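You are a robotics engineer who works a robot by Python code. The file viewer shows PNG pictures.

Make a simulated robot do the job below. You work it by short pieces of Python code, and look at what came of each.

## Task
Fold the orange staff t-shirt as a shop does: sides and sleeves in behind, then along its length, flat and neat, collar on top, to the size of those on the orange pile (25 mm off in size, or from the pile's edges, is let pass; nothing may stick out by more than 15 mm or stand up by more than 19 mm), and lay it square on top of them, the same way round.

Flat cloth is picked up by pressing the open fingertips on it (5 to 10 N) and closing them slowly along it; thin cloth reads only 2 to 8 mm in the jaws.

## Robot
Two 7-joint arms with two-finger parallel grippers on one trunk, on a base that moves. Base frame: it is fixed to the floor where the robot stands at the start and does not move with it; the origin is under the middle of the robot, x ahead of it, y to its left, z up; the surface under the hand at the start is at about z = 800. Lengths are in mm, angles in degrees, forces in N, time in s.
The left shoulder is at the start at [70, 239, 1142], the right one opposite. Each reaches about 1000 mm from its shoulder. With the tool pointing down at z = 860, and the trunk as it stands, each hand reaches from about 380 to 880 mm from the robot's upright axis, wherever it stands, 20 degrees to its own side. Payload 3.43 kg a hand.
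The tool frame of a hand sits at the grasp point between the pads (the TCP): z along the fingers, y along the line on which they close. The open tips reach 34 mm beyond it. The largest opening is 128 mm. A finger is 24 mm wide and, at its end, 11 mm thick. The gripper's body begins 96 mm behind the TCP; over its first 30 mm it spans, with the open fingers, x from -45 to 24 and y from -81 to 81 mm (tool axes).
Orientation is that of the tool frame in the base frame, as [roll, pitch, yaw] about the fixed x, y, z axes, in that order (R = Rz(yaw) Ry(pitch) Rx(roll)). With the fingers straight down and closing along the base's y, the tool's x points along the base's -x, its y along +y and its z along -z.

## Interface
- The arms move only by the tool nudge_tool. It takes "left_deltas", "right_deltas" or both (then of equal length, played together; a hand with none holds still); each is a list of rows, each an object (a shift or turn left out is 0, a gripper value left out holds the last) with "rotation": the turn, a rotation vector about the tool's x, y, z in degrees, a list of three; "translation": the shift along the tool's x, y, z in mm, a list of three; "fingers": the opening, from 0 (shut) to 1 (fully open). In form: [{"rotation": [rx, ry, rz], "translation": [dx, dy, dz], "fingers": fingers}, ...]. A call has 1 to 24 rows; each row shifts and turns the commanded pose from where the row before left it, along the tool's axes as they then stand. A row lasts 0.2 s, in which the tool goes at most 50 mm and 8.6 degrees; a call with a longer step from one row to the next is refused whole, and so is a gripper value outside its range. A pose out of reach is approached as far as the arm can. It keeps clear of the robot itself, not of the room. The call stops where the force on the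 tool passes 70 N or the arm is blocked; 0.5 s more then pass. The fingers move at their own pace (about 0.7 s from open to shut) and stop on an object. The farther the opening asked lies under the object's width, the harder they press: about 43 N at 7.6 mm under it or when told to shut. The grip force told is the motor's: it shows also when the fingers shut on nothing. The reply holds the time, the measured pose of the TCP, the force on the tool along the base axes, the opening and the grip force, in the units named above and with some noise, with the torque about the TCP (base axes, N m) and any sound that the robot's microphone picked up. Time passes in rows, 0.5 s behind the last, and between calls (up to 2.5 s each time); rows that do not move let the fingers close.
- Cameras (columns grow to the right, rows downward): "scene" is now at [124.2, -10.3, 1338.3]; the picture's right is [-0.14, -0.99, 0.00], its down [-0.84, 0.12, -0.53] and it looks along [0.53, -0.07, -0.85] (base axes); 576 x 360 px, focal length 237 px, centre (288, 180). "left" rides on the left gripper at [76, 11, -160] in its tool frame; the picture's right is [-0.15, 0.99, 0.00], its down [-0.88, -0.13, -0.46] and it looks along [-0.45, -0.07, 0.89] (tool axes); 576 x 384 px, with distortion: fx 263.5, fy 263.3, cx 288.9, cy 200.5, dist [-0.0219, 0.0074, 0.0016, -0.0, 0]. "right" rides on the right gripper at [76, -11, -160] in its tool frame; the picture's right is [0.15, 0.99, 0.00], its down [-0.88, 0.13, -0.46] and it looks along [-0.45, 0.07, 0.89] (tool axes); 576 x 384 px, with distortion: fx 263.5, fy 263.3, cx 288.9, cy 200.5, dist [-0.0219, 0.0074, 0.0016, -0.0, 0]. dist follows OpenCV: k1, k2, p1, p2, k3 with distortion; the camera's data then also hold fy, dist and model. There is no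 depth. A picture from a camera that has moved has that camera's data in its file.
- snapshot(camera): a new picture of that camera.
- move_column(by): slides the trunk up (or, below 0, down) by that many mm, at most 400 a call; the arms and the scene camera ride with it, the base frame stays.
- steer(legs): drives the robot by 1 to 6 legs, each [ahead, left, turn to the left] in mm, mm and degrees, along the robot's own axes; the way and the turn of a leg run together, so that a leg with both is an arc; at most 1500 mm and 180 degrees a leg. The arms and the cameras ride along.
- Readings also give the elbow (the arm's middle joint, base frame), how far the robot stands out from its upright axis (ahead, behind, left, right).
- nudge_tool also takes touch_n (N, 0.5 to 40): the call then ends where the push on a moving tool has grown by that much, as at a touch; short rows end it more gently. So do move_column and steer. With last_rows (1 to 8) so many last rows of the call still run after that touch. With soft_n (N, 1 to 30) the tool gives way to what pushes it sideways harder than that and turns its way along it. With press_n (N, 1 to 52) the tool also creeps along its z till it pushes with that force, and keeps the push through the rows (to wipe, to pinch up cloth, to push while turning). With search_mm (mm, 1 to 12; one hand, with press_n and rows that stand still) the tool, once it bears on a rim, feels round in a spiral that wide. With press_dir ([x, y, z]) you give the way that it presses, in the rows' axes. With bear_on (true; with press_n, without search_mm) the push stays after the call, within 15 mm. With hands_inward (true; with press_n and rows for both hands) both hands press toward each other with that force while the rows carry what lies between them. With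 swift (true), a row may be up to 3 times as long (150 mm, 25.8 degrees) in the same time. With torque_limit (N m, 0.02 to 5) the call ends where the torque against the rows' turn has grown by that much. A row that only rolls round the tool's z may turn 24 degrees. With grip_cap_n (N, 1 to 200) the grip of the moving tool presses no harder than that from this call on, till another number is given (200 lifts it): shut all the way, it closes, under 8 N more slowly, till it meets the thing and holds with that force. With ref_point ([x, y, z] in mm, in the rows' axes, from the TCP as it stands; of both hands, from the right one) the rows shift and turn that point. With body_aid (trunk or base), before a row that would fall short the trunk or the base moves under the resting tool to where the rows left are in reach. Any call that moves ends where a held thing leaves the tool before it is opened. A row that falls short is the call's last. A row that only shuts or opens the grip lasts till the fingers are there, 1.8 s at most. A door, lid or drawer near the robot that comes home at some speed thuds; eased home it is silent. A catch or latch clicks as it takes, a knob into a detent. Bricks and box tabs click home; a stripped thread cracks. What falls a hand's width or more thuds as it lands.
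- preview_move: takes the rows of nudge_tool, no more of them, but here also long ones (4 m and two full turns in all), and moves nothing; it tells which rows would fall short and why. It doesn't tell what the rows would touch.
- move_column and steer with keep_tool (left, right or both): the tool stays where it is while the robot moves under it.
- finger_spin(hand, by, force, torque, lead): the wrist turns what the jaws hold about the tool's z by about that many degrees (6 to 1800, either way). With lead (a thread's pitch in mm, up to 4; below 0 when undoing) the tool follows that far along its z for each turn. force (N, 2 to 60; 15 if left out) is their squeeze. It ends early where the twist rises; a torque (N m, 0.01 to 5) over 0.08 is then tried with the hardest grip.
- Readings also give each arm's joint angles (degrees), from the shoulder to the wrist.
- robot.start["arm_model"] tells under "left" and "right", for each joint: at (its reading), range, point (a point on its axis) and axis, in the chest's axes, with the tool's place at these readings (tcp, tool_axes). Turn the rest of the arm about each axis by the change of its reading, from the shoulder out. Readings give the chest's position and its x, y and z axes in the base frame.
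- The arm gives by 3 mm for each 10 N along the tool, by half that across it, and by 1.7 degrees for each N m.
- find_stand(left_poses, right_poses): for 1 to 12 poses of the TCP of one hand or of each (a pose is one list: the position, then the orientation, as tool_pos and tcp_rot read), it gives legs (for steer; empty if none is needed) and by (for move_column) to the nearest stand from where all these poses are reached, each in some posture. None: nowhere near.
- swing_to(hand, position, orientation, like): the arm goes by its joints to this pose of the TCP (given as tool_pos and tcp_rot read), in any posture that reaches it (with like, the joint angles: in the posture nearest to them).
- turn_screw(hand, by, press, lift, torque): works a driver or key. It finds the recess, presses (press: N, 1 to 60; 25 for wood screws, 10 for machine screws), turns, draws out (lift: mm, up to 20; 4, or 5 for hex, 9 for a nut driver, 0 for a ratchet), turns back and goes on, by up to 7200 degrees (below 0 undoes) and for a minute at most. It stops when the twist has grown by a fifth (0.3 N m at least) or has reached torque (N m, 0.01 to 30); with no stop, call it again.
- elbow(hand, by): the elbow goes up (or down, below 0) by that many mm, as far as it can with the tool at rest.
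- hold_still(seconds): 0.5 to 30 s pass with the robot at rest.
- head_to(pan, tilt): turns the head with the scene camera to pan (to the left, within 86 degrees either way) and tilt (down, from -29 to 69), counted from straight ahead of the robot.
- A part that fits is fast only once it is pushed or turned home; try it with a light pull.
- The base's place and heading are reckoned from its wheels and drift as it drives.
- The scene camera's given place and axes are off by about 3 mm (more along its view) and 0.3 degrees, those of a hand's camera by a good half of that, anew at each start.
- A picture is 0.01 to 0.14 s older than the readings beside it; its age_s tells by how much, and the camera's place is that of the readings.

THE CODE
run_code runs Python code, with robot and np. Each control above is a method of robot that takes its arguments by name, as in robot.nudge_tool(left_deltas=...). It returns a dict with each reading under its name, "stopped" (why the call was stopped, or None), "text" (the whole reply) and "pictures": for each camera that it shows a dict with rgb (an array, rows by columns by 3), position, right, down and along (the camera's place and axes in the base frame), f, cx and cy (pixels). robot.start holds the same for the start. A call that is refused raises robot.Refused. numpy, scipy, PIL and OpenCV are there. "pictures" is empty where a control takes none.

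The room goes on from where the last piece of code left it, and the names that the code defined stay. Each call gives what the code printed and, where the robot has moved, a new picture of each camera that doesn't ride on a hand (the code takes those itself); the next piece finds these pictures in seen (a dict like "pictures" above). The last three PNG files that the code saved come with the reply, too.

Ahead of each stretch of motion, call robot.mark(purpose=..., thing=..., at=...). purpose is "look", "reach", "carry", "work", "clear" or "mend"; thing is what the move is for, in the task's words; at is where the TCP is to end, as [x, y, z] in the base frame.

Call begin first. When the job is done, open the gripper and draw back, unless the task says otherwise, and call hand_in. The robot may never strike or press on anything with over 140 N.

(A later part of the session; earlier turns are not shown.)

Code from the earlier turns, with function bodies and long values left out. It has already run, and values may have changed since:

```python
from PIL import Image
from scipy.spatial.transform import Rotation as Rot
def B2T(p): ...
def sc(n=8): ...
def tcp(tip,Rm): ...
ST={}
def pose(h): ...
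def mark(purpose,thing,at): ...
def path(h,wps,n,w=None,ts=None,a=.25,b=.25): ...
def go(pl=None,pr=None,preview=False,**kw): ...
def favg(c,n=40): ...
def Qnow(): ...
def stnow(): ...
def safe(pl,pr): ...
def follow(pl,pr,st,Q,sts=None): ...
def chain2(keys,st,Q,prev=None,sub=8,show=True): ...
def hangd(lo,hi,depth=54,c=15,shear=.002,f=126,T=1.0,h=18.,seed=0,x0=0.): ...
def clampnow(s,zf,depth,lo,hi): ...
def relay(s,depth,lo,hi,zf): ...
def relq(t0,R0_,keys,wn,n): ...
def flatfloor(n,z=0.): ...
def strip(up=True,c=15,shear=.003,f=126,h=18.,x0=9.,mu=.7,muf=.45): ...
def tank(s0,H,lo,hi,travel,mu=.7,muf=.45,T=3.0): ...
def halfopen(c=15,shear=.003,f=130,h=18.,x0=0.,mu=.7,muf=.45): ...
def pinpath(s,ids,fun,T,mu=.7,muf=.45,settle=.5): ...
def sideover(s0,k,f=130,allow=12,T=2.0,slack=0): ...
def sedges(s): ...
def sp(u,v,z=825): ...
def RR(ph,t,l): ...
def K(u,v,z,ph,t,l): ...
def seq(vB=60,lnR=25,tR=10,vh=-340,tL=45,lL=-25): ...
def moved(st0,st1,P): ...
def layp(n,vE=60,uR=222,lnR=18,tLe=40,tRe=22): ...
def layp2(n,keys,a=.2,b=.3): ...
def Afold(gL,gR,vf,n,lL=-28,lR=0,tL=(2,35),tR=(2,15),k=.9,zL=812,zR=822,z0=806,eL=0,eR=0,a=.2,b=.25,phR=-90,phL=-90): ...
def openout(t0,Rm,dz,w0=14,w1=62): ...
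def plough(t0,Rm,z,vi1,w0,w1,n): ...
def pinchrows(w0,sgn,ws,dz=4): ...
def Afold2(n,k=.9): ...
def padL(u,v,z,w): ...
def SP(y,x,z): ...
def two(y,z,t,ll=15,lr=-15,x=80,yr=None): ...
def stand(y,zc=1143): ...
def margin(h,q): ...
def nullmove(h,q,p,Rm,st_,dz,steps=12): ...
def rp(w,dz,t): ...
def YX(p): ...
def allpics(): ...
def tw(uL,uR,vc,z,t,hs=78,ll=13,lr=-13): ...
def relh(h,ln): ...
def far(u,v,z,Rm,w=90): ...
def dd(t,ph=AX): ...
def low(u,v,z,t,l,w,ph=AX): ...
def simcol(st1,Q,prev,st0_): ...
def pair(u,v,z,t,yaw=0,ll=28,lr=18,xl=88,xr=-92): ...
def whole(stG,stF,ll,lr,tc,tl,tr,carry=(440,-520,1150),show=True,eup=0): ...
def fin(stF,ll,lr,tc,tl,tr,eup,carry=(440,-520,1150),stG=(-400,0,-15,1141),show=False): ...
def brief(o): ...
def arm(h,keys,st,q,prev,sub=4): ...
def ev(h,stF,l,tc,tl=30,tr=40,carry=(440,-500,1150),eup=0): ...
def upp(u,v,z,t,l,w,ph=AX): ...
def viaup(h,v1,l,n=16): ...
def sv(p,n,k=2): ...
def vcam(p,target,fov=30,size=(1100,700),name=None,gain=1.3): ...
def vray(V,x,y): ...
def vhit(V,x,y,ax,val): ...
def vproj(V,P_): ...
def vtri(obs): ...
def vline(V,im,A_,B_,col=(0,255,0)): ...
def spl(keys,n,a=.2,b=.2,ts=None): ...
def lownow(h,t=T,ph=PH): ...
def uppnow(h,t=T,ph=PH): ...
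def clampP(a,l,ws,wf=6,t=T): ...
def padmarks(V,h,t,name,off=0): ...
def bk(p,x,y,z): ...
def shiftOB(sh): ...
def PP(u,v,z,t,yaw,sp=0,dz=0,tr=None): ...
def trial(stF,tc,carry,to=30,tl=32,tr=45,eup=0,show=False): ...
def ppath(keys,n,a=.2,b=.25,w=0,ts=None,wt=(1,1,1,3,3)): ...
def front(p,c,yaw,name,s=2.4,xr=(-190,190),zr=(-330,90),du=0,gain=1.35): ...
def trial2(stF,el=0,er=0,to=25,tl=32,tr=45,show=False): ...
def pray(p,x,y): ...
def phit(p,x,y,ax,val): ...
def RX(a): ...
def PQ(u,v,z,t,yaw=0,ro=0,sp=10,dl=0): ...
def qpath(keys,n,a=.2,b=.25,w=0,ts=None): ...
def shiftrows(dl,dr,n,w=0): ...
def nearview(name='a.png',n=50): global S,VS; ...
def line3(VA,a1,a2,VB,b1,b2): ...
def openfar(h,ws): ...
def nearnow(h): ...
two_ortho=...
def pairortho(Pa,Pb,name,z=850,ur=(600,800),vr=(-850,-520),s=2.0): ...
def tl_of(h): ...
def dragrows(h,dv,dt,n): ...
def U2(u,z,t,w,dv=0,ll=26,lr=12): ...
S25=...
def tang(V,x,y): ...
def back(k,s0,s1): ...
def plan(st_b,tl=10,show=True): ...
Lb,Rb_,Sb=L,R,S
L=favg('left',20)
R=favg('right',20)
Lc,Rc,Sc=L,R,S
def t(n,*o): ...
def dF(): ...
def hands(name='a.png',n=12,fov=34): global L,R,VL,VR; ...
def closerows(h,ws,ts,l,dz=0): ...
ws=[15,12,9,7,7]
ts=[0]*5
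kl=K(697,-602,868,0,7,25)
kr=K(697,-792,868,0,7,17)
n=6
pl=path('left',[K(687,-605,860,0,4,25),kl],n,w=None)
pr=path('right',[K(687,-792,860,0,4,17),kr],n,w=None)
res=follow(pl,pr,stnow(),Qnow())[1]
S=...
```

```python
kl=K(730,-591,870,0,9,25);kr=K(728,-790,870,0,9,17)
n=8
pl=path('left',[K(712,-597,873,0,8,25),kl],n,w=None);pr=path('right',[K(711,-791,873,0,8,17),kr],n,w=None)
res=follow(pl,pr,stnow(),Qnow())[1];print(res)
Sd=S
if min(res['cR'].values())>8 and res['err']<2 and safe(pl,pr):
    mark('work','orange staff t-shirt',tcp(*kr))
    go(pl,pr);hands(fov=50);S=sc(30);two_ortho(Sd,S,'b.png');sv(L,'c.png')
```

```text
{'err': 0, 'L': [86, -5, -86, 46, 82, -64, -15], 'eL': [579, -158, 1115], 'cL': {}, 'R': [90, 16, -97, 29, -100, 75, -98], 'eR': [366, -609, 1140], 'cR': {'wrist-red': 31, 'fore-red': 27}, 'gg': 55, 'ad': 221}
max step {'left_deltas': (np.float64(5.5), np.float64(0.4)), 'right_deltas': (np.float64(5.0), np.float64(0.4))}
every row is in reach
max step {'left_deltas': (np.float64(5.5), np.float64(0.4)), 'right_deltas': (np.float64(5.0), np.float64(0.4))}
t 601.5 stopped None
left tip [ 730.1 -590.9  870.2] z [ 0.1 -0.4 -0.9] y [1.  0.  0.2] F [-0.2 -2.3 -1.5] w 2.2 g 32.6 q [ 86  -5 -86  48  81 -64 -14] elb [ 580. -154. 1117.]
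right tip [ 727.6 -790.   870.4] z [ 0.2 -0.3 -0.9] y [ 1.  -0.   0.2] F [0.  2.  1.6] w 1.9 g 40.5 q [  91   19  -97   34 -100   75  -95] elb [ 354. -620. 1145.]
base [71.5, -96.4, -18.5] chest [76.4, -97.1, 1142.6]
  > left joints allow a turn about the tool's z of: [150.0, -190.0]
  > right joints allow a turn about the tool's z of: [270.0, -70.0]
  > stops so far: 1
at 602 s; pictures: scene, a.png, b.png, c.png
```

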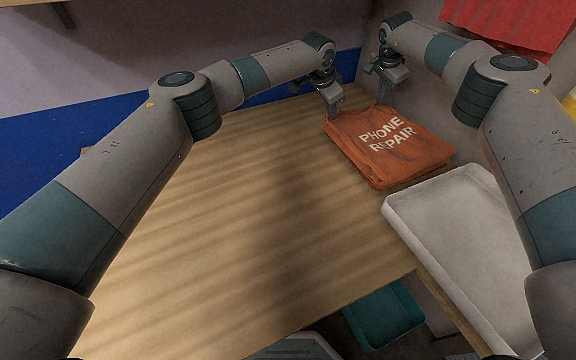

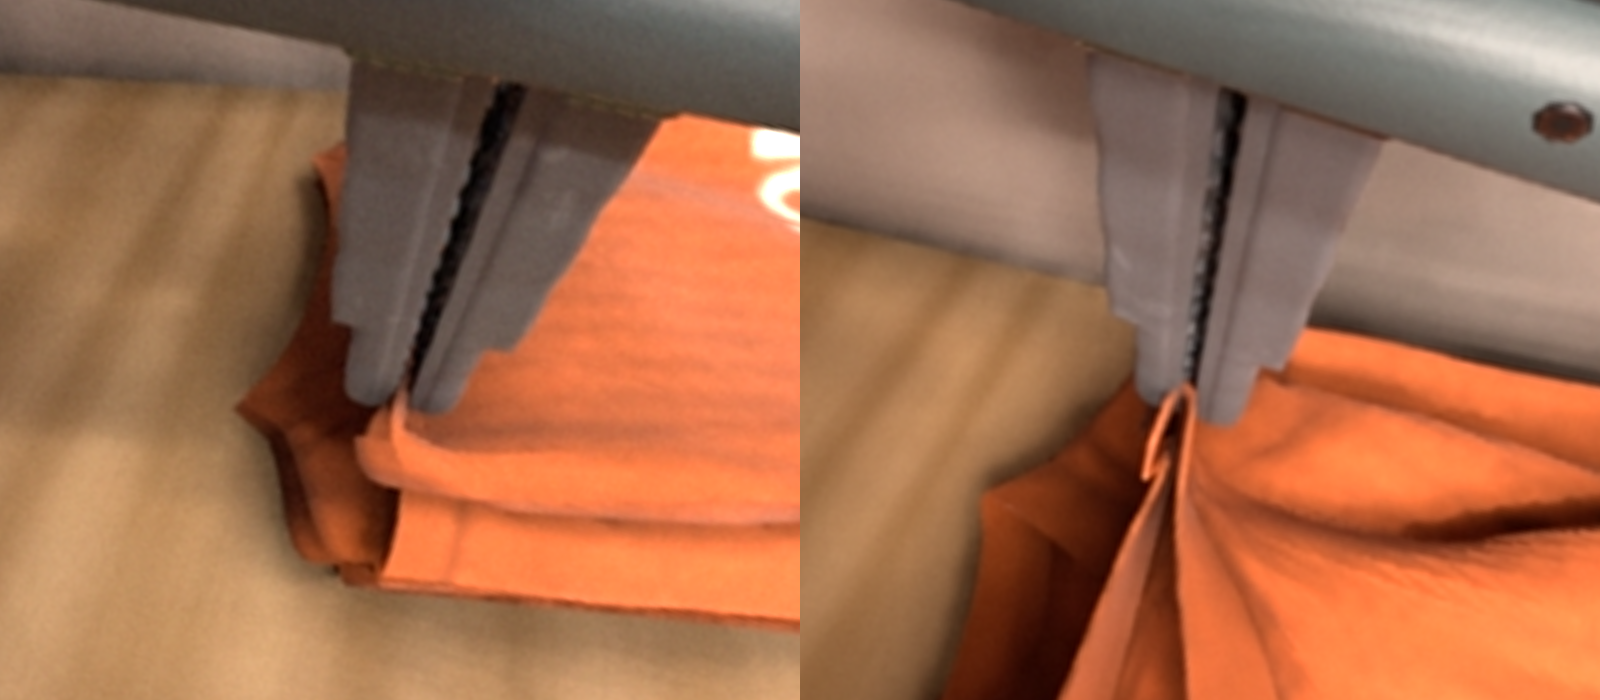

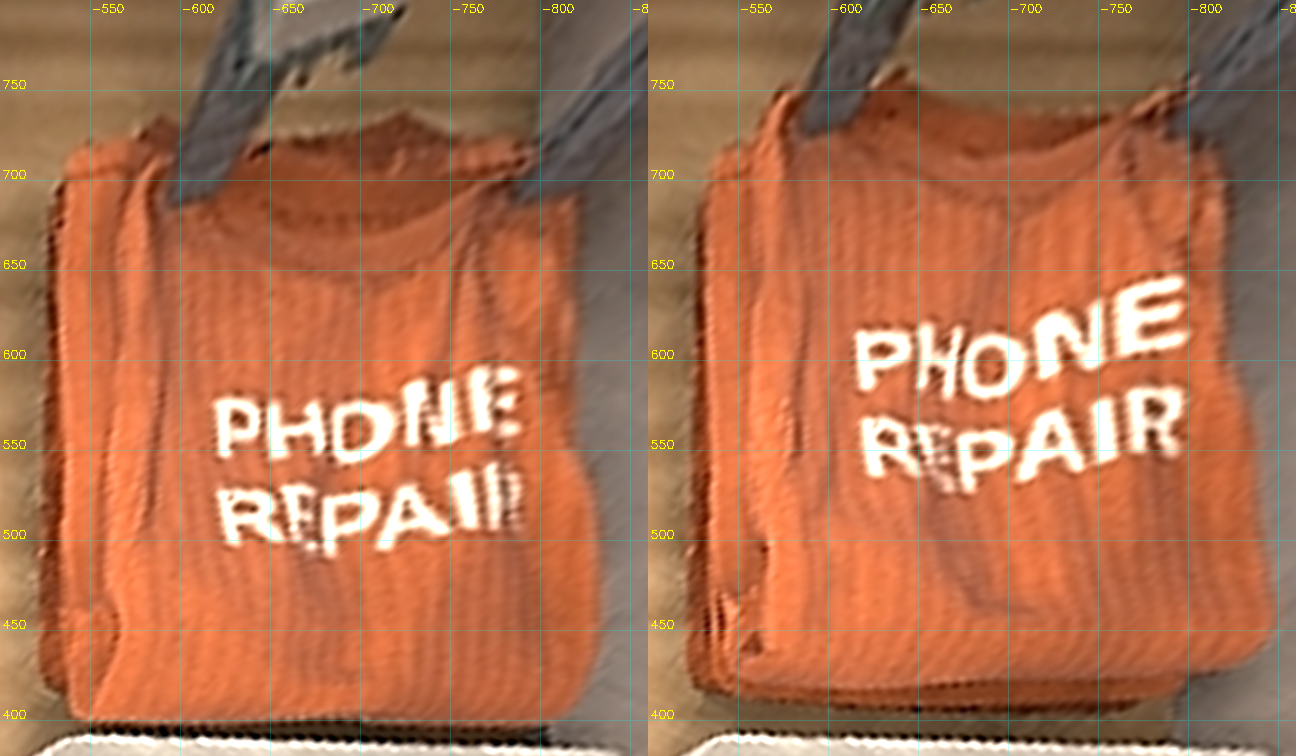

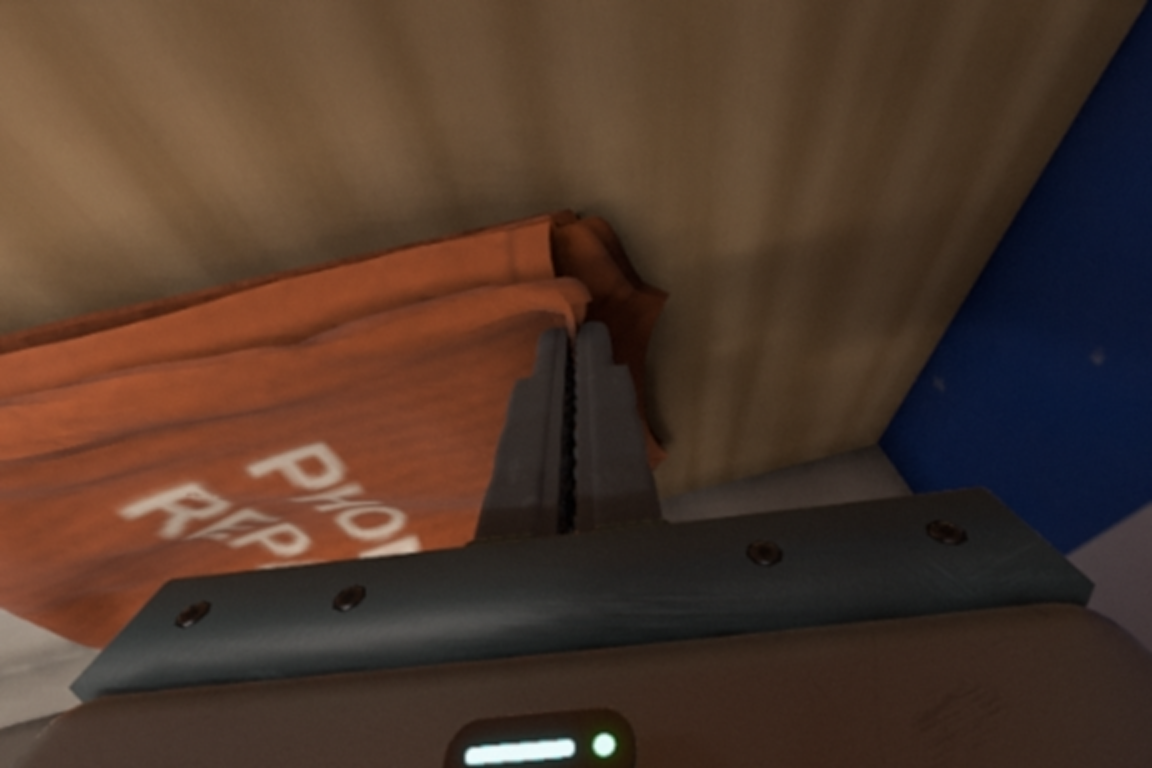

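```python
S=sc(60);VS=vcam(S,(480,-680,850),32,(1300,900),gain=1.8);im=VS['im'].copy()
Image.fromarray(im).save('a.png')
print(B2T(S['position']))
VS0=vcam(Sc,(480,-680,850),32,(1300,900),'b.png',gain=1.8)
sv(R,'c.png')
```

```text
[ 179.4 -162.9 1349. ]
at 602 s; pictures: a.png, b.png, c.png
```

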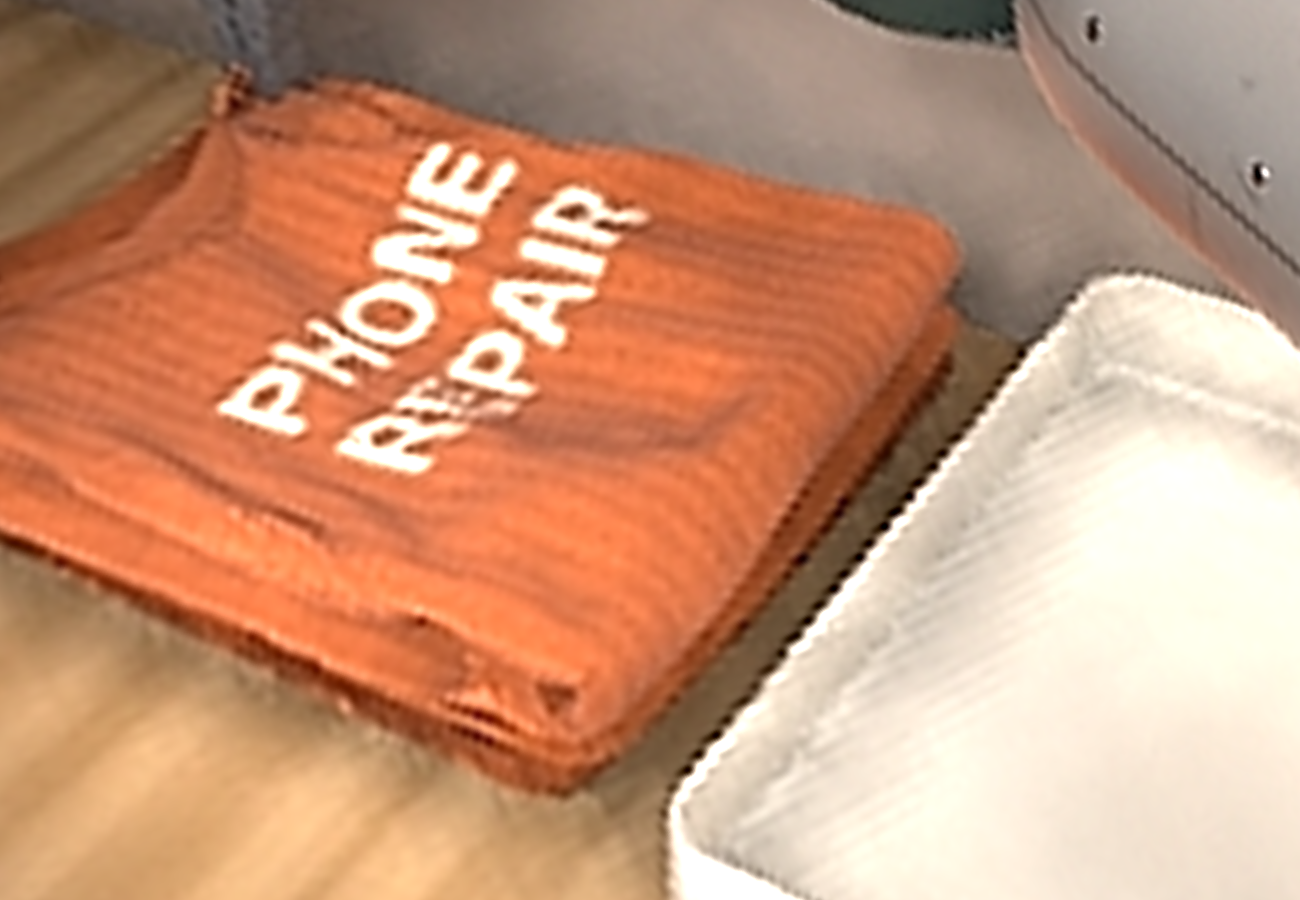

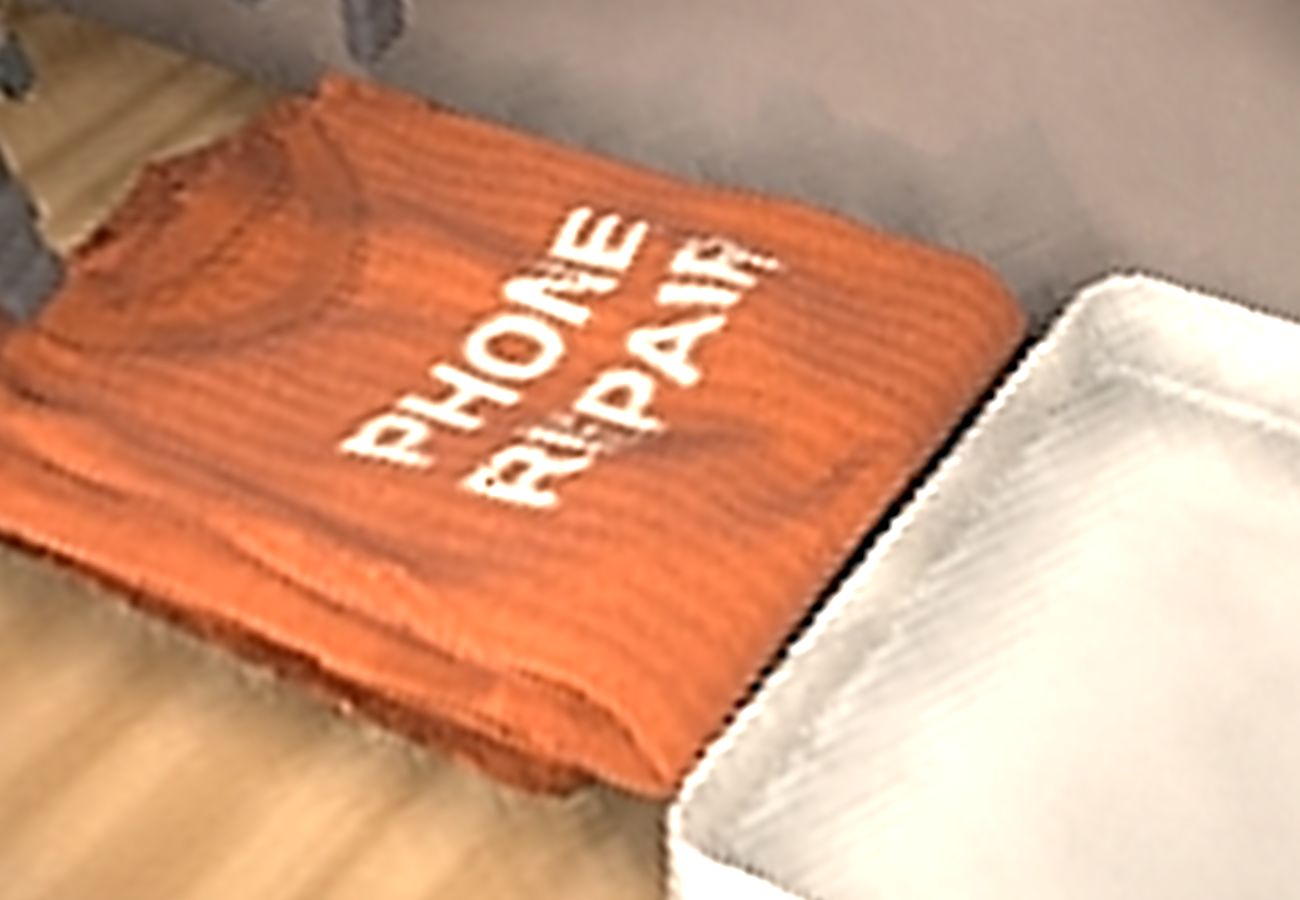

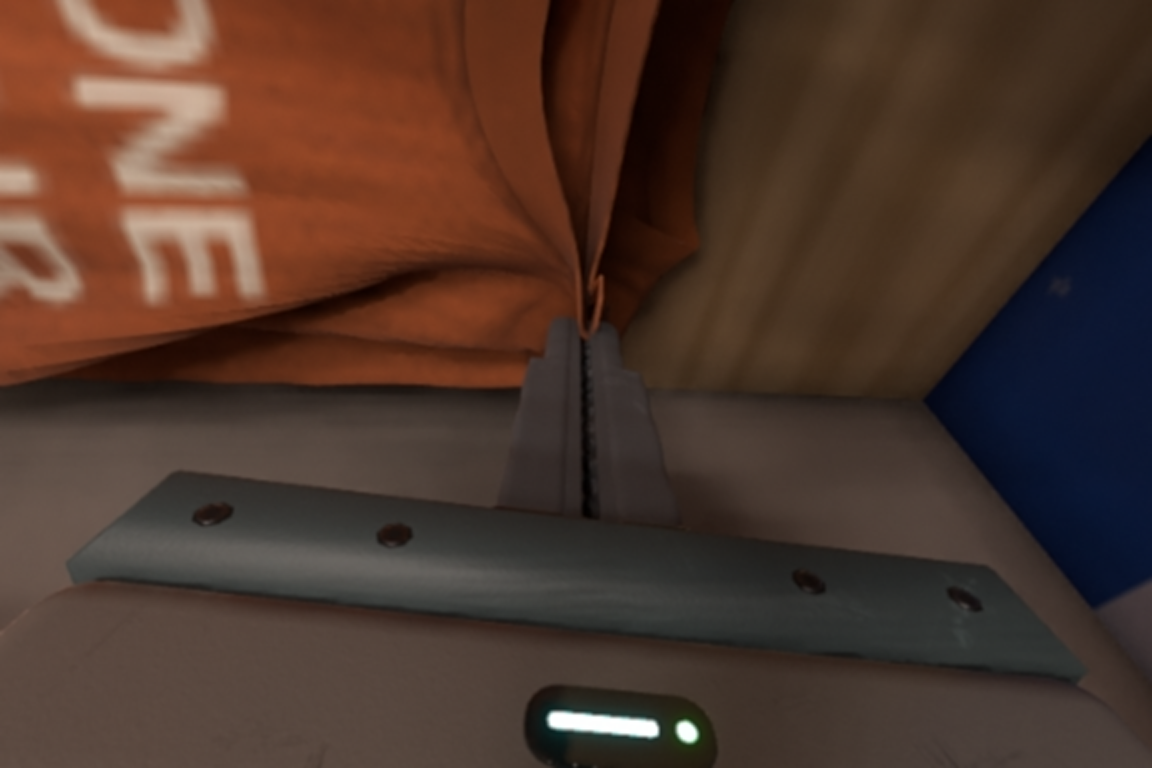

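```python
kl=K(736,-590,868,0,10,25);kr=K(735,-793,869,0,10,17)
pl=path('left',[kl],4,w=None);pr=path('right',[kr],4,w=None)
def opn(k,ws,dz):
    d=k[1][:,1]*np.sign(k[1][0,1]);return [(k[0]+(w-2)/2*d*.8+[0,0,z],k[1],w) for w,z in zip(ws,dz)]
ws=[9,16,24,32,38,40];dz=[0,0,1,3,6,8]
pl+=opn(kl,ws,dz);pr+=opn(kr,ws,dz)
res=follow(pl,pr,stnow(),Qnow())[1];print(res)
Se=S
if min(res['cR'].values())>8 and res['err']<2 and safe(pl,pr):
    mark('work','orange staff t-shirt',tcp(*pr[-1][:2]))
    go(pl,pr);hands(fov=50);S=sc(30);two_ortho(Se,S,'b.png');pairortho(L,R,'c.png',z=852,ur=(620,820),vr=(-860,-520),s=2.2)
```

```text
{'err': 11, 'L': [86, -6, -85, 41, 82, -64, -20], 'eL': [574, -166, 1119], 'cL': {}, 'R': [89, 4, -96, 2, -95, 73, -114], 'eR': [414, -528, 1134], 'cR': {'wrist-red': 42, 'fore-red': 34}, 'gg': 64, 'ad': 202}
at 602 s; pictures: none, as the robot has not moved
```

```python
kl=K(736,-590,868,0,11,25);kr=K(735,-793,869,0,13,17)
pl=path('left',[kl],4,w=None);pr=path('right',[kr],4,w=None)
def opn(k,t0,l,ws,dz,dt):
    return [(k[0]+(w-2)/2*dd(t0+t,0)*.8+[0,0,z],RR(0,t0+t,l),w) for w,z,t in zip(ws,dz,dt)]
ws=[9,16,24,32,38,40];dz=[0,0,1,2,4,6]
pl+=opn(kl,11,25,ws,dz,[0,.5,1,1.5,2,2]);pr+=opn(kr,13,17,ws,dz,[.5,1.5,2.5,3.5,4,4])
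res=follow(pl,pr,stnow(),Qnow())[1];print(res)
if min(res['cR'].values())>8 and res['err']<2 and safe(pl,pr):
    mark('work','orange staff t-shirt',tcp(*pr[-1][:2]))
    go(pl,pr);hands(fov=50);S=sc(30);two_ortho(Se,S,'b.png');pairortho(L,R,'c.png',z=852,ur=(620,820),vr=(-860,-520),s=2.2)
```

```text
{'err': 0, 'L': [86, -5, -87, 45, 79, -62, -16], 'eL': [579, -159, 1119], 'cL': {}, 'R': [90, 20, -95, 37, -101, 68, -93], 'eR': [346, -632, 1142], 'cR': {'wrist-red': 33, 'fore-red': 27}, 'gg': 63, 'ad': 227}
max step {'left_deltas': (np.float64(3.3), np.float64(0.5)), 'right_deltas': (np.float64(3.4), np.float64(1.1))}
every row is in reach
max step {'left_deltas': (np.float64(3.3), np.float64(0.5)), 'right_deltas': (np.float64(3.4), np.float64(1.1))}
t 604.3 stopped None
left tip [ 751.1 -590.2  877.4] z [ 0.2 -0.4 -0.9] y [1.  0.  0.2] F [-0.  -1.9 -1.3] w 41.1 g 0.0 q [ 87  -4 -87  47  79 -63 -15] elb [ 582. -151. 1120.]
right tip [ 749.  -792.7  879.3] z [ 0.3 -0.3 -0.9] y [ 1.  -0.   0.3] F [-0.1  1.7  1.8] w 40.7 g 0.1 q [  91   22  -96   41 -102   69  -90] elb [ 339. -638. 1146.]
base [71.5, -96.4, -18.5] chest [76.5, -97.0, 1142.6]
  > left joints allow a turn about the tool's z of: [150.0, -190.0]
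  > right joints allow a turn about the tool's z of: [270.0, -80.0]
  > stops so far: 1
at 604 s; pictures: scene, a.png, b.png, c.png
```

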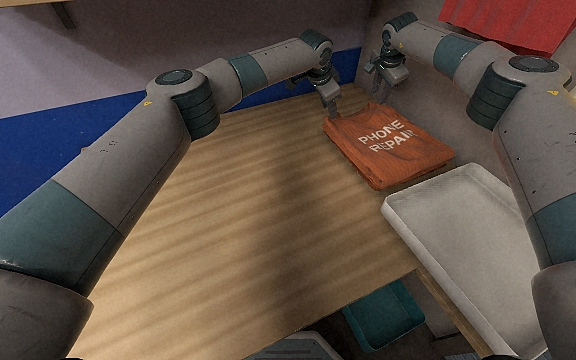

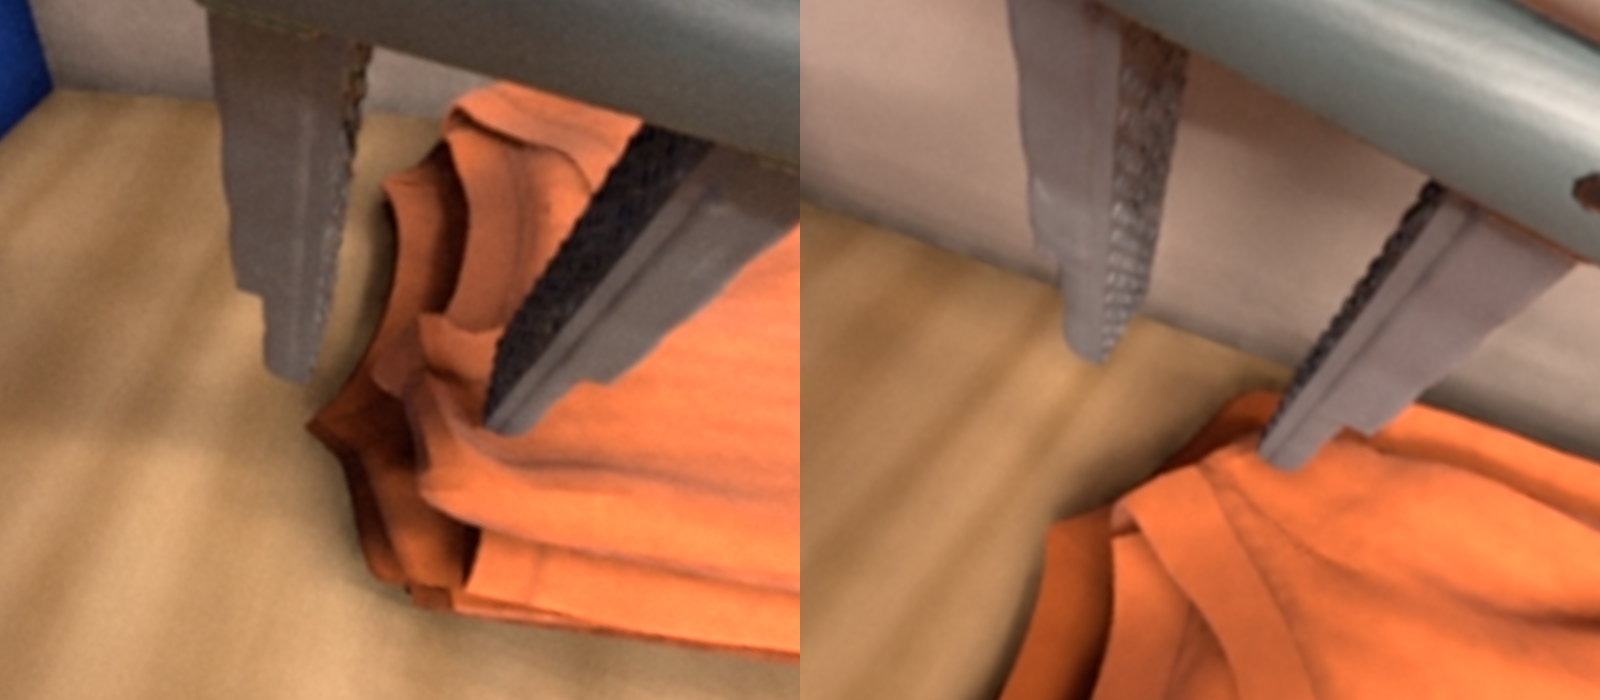

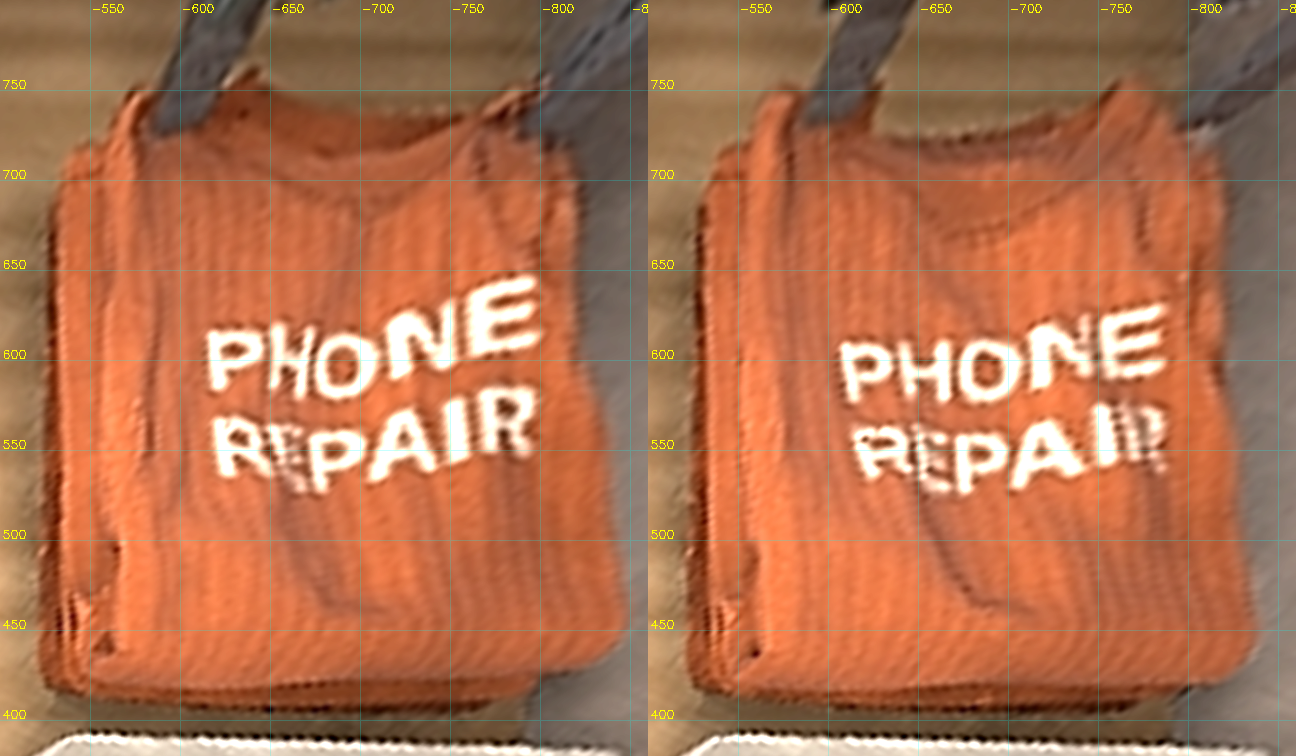

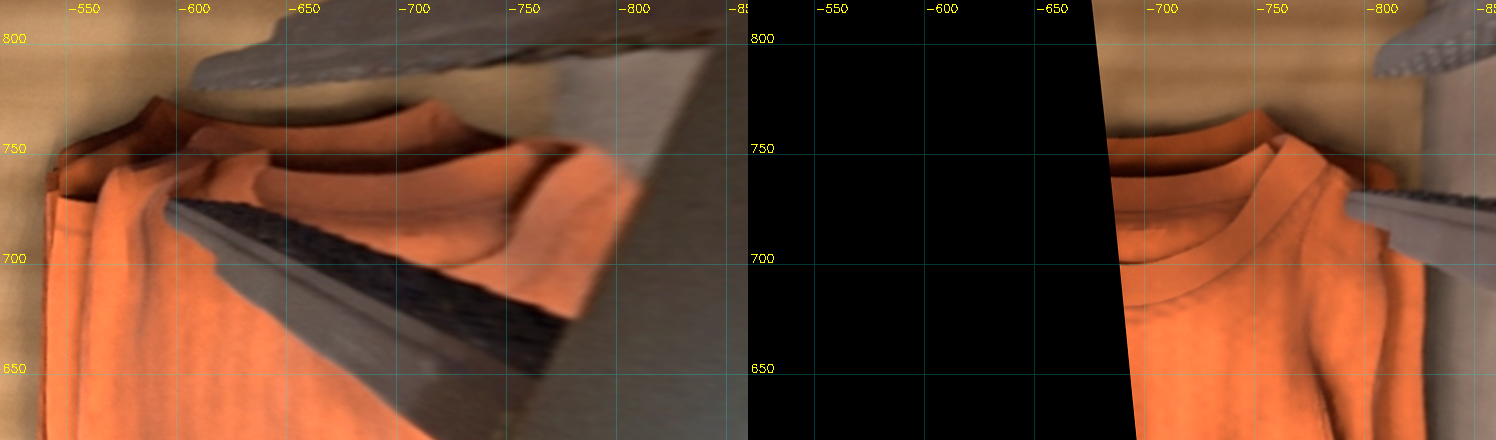

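```python
Lf,Rf,Sf=L,R,S
kL=K(700,-470,905,0,12,38)
Q,prev,out=chain2([('up',K(735,-560,900,0,13,28),K(740,-770,900,0,12,16)),('hov',kL,K(730,-695,900,0,4,12))],stnow(),Qnow())
for t in(0,-4,-8):
  for l in (8,16):
    print('tilt',t,l)
    chain2([('pinch',kL,K(733,-693,849,0,t,l)),('closed',kL,K(718,-693,851,0,t+2,l)),('pull',kL,K(748,-692,858,0,t+10,l))],stnow(),Q,prev)
```

```text
up err=0 L=[87, 4, -87, 62, 77, -62, -7] eL=[612, -102, 1125] cL={} R=[92, 18, -96, 36, -99, 75, -94] eR=[356, -620, 1158] cR={'wrist-red': 35, 'fore-red': 29} gg=69 ad=240
hov err=0 L=[84, 23, -85, 92, 69, -55, 5] eL=[650, 34, 1102] cL={} R=[93, 14, -96, 37, -96, 85, -91] eR=[377, -593, 1163] cR={'wrist-shelf': 36, 'fore-shelf': 35} gg=90 ad=265
tilt 0 8
pinch err=8 L=[84, 23, -85, 92, 69, -55, 5] eL=[650, 34, 1102] cL={} R=[88, 6, -95, 17, -93, 85, -103] eR=[407, -542, 1130] cR={'wrist-shelf': 42, 'fore-shelf': 41} gg=128 ad=303
closed err=783 L=[84, 23, -85, 92, 69, -55, 5] eL=[650, 34, 1102] cL={} R=[90, -23, -89, 2, -87, 85, -172] eR=[452, -332, 1145] cR={} gg=128 ad=49
pull err=812 L=[84, 23, -85, 92, 69, -55, 5] eL=[650, 34, 1102] cL={} R=[97, -23, -86, 2, -85, 86, -172] eR=[449, -331, 1196] cR={'fore-shelf': -37, 'fore-bin': -14} gg=129 ad=64
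tilt 0 16
pinch err=0 L=[84, 23, -85, 92, 69, -55, 5] eL=[650, 34, 1102] cL={} R=[89, 7, -99, 26, -99, 84, -95] eR=[402, -550, 1132] cR={'wrist-shelf': 43, 'fore-shelf': 41} gg=100 ad=293
closed err=0 L=[84, 23, -85, 92, 69, -55, 5] eL=[650, 34, 1102] cL={} R=[90, 15, -99, 42, -100, 83, -86] eR=[373, -599, 1140] cR={} gg=100 ad=297
pull err=0 L=[84, 23, -85, 92, 69, -55, 5] eL=[650, 34, 1102] cL={} R=[90, 16, -98, 45, -102, 77, -82] eR=[366, -608, 1141] cR={} gg=101 ad=311
tilt -4 8
pinch err=71 L=[84, 23, -85, 92, 69, -55, 5] eL=[650, 34, 1102] cL={} R=[90, 20, -97, 50, -92, 89, -85] eR=[349, -629, 1145] cR={'wrist-shelf': 42, 'fore-shelf': 41} gg=129 ad=264
closed err=269 L=[84, 23, -85, 92, 69, -55, 5] eL=[650, 34, 1102] cL={} R=[88, 3, -98, 10, -91, 87, -108] eR=[417, -521, 1129] cR={} gg=129 ad=172
pull err=783 L=[84, 23, -85, 92, 69, -55, 5] eL=[650, 34, 1102] cL={} R=[87, -23, -91, 2, -85, 87, -172] eR=[452, -332, 1125] cR={} gg=129 ad=48
tilt -4 16
pinch err=74 L=[84, 23, -85, 92, 69, -55, 5] eL=[650, 34, 1102] cL={} R=[87, -4, -99, 8, -97, 86, -109] eR=[434, -473, 1119] cR={'wrist-shelf': 43, 'fore-shelf': 41} gg=101 ad=231
closed err=34 L=[84, 23, -85, 92, 69, -55, 5] eL=[650, 34, 1102] cL={} R=[90, 9, -100, 31, -98, 86, -92] eR=[394, -566, 1137] cR={} gg=101 ad=237
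pull err=0 L=[84, 23, -85, 92, 69, -55, 5] eL=[650, 34, 1102] cL={} R=[90, 12, -99, 36, -99, 79, -88] eR=[386, -579, 1141] cR={} gg=102 ad=301
tilt -8 8
pinch err=261 L=[84, 23, -85, 92, 69, -55, 5] eL=[650, 34, 1102] cL={} R=[87, -5, -97, 12, -93, 91, -118] eR=[436, -466, 1121] cR={'wrist-shelf': 42, 'fore-shelf': 40} gg=130 ad=173
closed err=665 L=[84, 23, -85, 92, 69, -55, 5] eL=[650, 34, 1102] cL={} R=[83, -23, -98, 2, -92, 89, -159] eR=[449, -331, 1094] cR={} gg=129 ad=59
pull err=771 L=[84, 23, -85, 92, 69, -55, 5] eL=[650, 34, 1102] cL={} R=[87, -23, -91, 2, -87, 85, -172] eR=[451, -332, 1122] cR={} gg=130 ad=48
tilt -8 16
pinch err=557 L=[84, 23, -85, 92, 69, -55, 5] eL=[650, 34, 1102] cL={} R=[82, -23, -100, 2, -98, 84, -144] eR=[448, -331, 1089] cR={'wrist-shelf': 43, 'fore-shelf': 41} gg=102 ad=59
closed err=768 L=[84, 23, -85, 92, 69, -55, 5] eL=[650, 34, 1102] cL={} R=[85, -23, -92, 2, -90, 80, -172] eR=[450, -332, 1109] cR={} gg=102 ad=52
pull err=789 L=[84, 23, -85, 92, 69, -55, 5] eL=[650, 34, 1102] cL={} R=[93, -23, -87, 2, -86, 81, -172] eR=[451, -332, 1165] cR={'fore-shelf': 17, 'fore-bin': 40} gg=102 ad=48
at 604 s; pictures: none, as the robot has not moved
```

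```python
S=sc(80);Sf=S
ims=[]
for p_ in(S25,Sb,Sf):
    V=vcam(p_,(490,-690,855),30,(800,620),gain=1.0);g=V['im'].astype(float)[...,0]
    g=np.clip((g-70)*3.2,0,255).astype(np.uint8);ims.append(g)
Image.fromarray(np.vstack([np.hstack(ims[:2]),np.hstack([ims[2],ims[2]*0])])).save('a.png')
sv(Lf,'b.png')
```

```text
at 604 s; pictures: a.png, b.png
```

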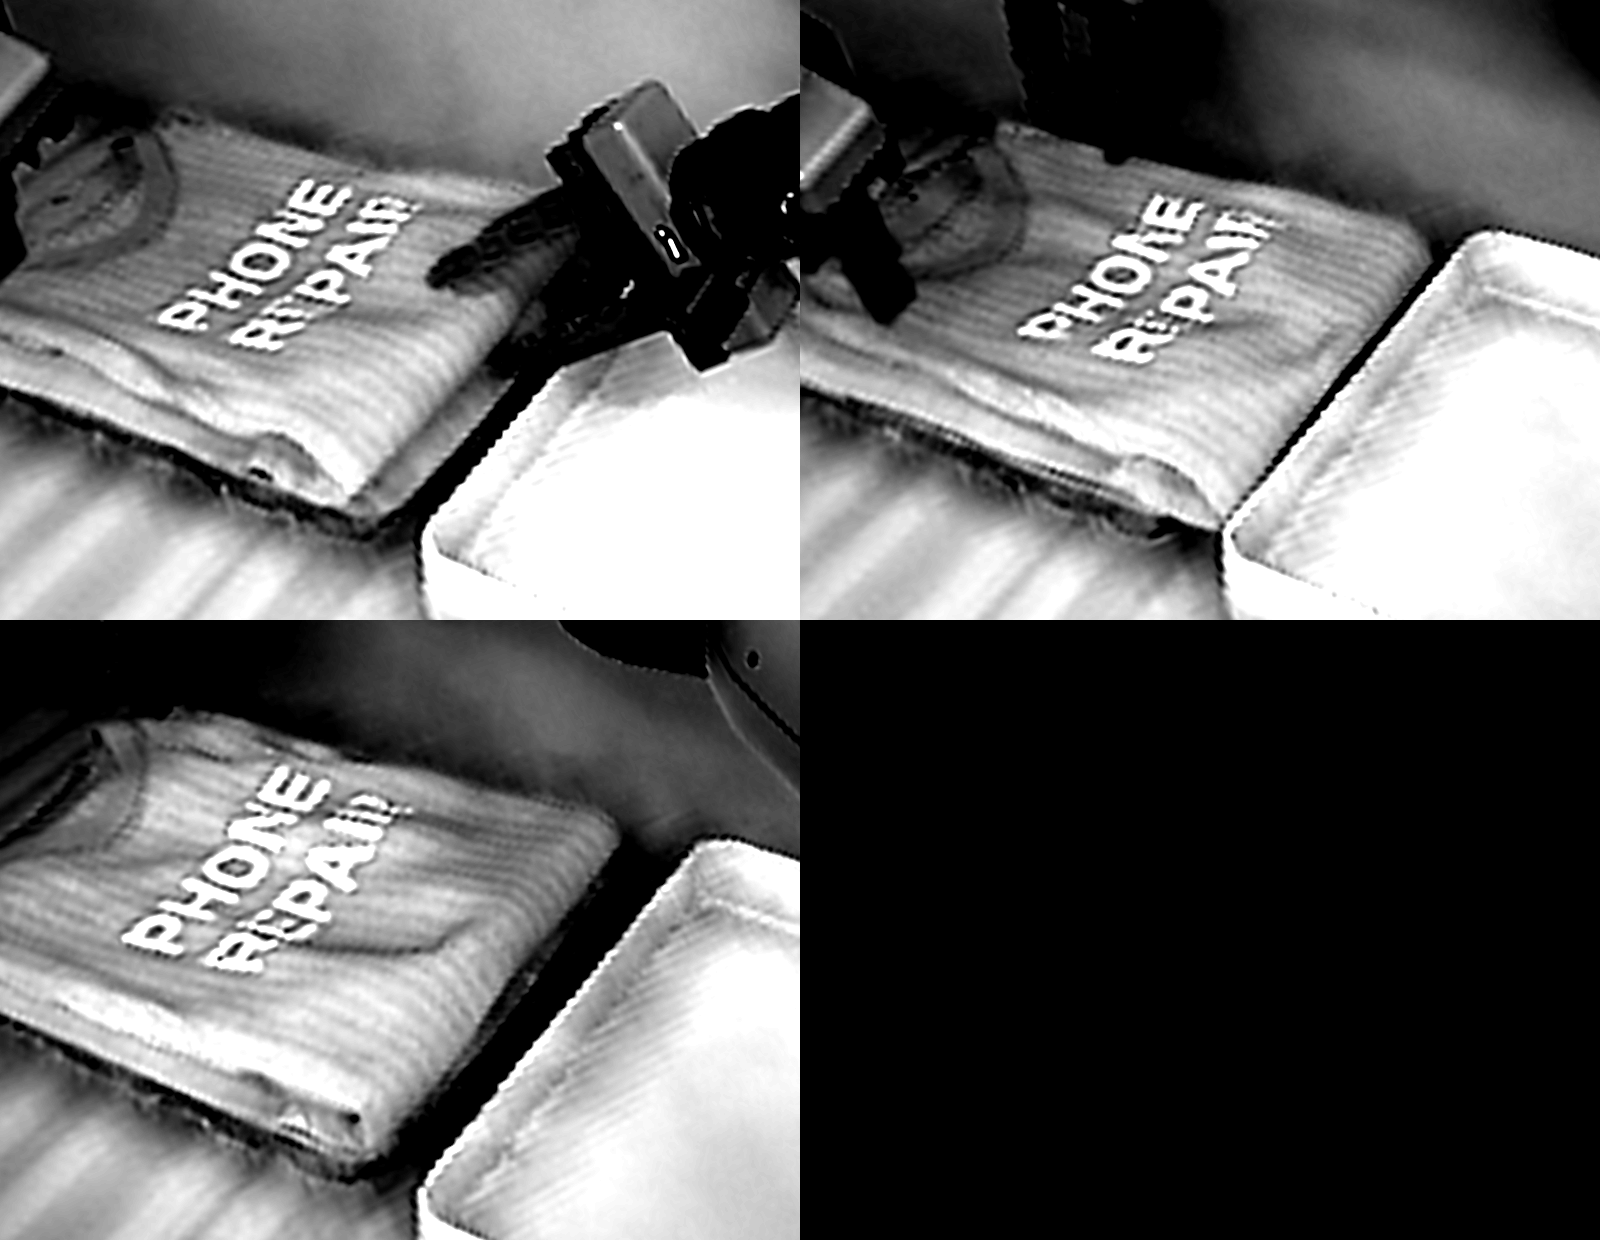

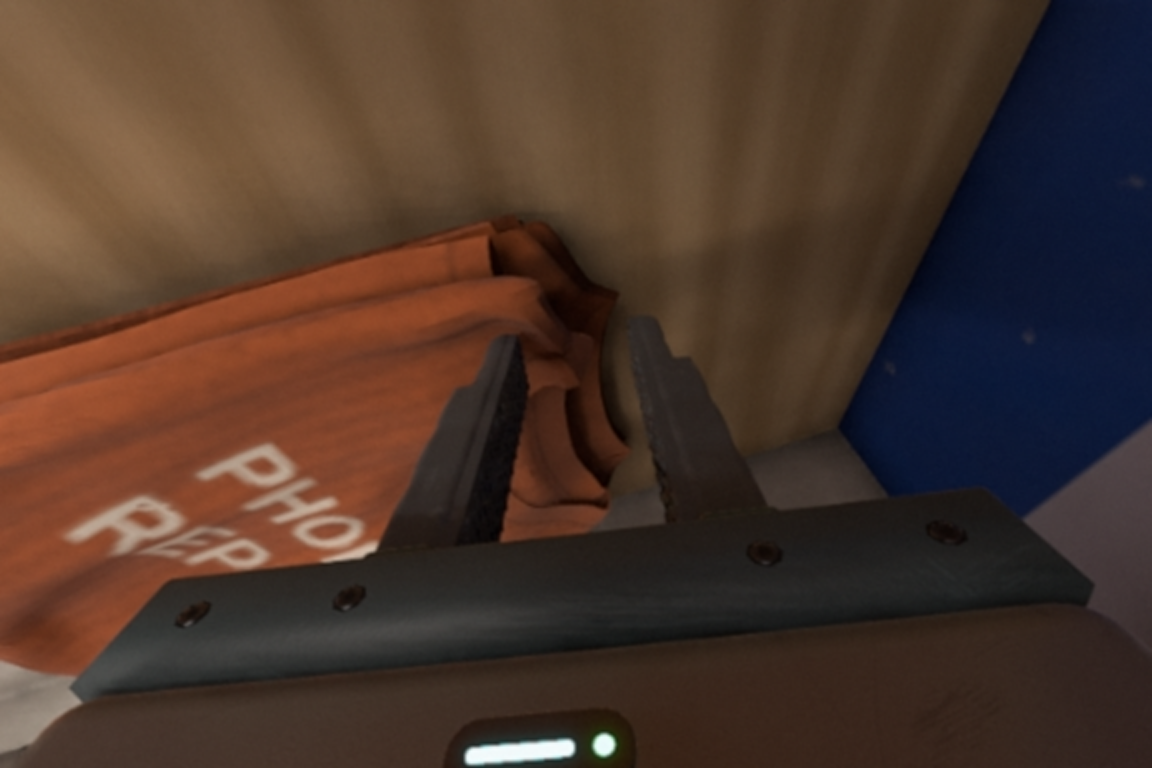

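```python
kL=K(645,-480,925,0,12,35);kR=K(727,-693,888,0,3,16)
n=12
pl=path('left',[K(742,-572,897,0,13,27),kL],n,w=list(np.linspace(41,10,n)));pr=path('right',[K(745,-782,896,0,14,17),K(735,-730,899,0,7,16),kR],n,w=list(np.linspace(41,36,n)))
res=follow(pl,pr,stnow(),Qnow())[1];print(res)
if min(res['cR'].values())>8 and res['err']<2 and res['gg']>35 and safe(pl,pr):
    mark('reach','orange staff t-shirt',tcp(*kR))
    go(pl,pr);L=favg('left',20);R=favg('right',20);S=sc(30)
    sv(L,'a.png');sv(R,'b.png');pairortho(L,R,'c.png',z=852,ur=(620,820),vr=(-860,-520),s=2.2)
```

```text
{'err': 0, 'L': [87, 19, -86, 98, 68, -62, 15], 'eL': [648, 9, 1125], 'cL': {}, 'R': [92, 14, -98, 40, -99, 85, -87], 'eR': [376, -593, 1159], 'cR': {'wrist-red': 35, 'fore-red': 28, 'fore-shelf': 41, 'wrist-shelf': 43}, 'gg': 69, 'ad': 240}
max step {'left_deltas': (np.float64(18.9), np.float64(1.0)), 'right_deltas': (np.float64(12.2), np.float64(1.6))}
every row is in reach
max step {'left_deltas': (np.float64(18.9), np.float64(1.0)), 'right_deltas': (np.float64(12.2), np.float64(1.6))}
t 608.1 stopped None
left tip [ 644.9 -479.8  924.7] z [ 0.2 -0.6 -0.8] y [ 1.  -0.   0.2] F [ 0.2 -1.8 -1.5] w 10.0 g 0.0 q [ 88  19 -87  99  68 -62  16] elb [ 647.   12. 1129.]
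right tip [ 726.5 -693.2  888.6] z [ 0.1 -0.3 -1. ] y [1.  0.  0.1] F [ 0.8 -0.1  1.7] w 37.7 g 0.1 q [ 93  15 -98  43 -99  85 -86] elb [ 371. -599. 1163.]
base [71.5, -96.4, -18.5] chest [76.5, -96.0, 1142.3]
  > left joints allow a turn about the tool's z of: [210.0, -200.0]
  > right joints allow a turn about the tool's z of: [260.0, -80.0]
  > stops so far: 1
at 608 s; pictures: scene, a.png, b.png, c.png
```

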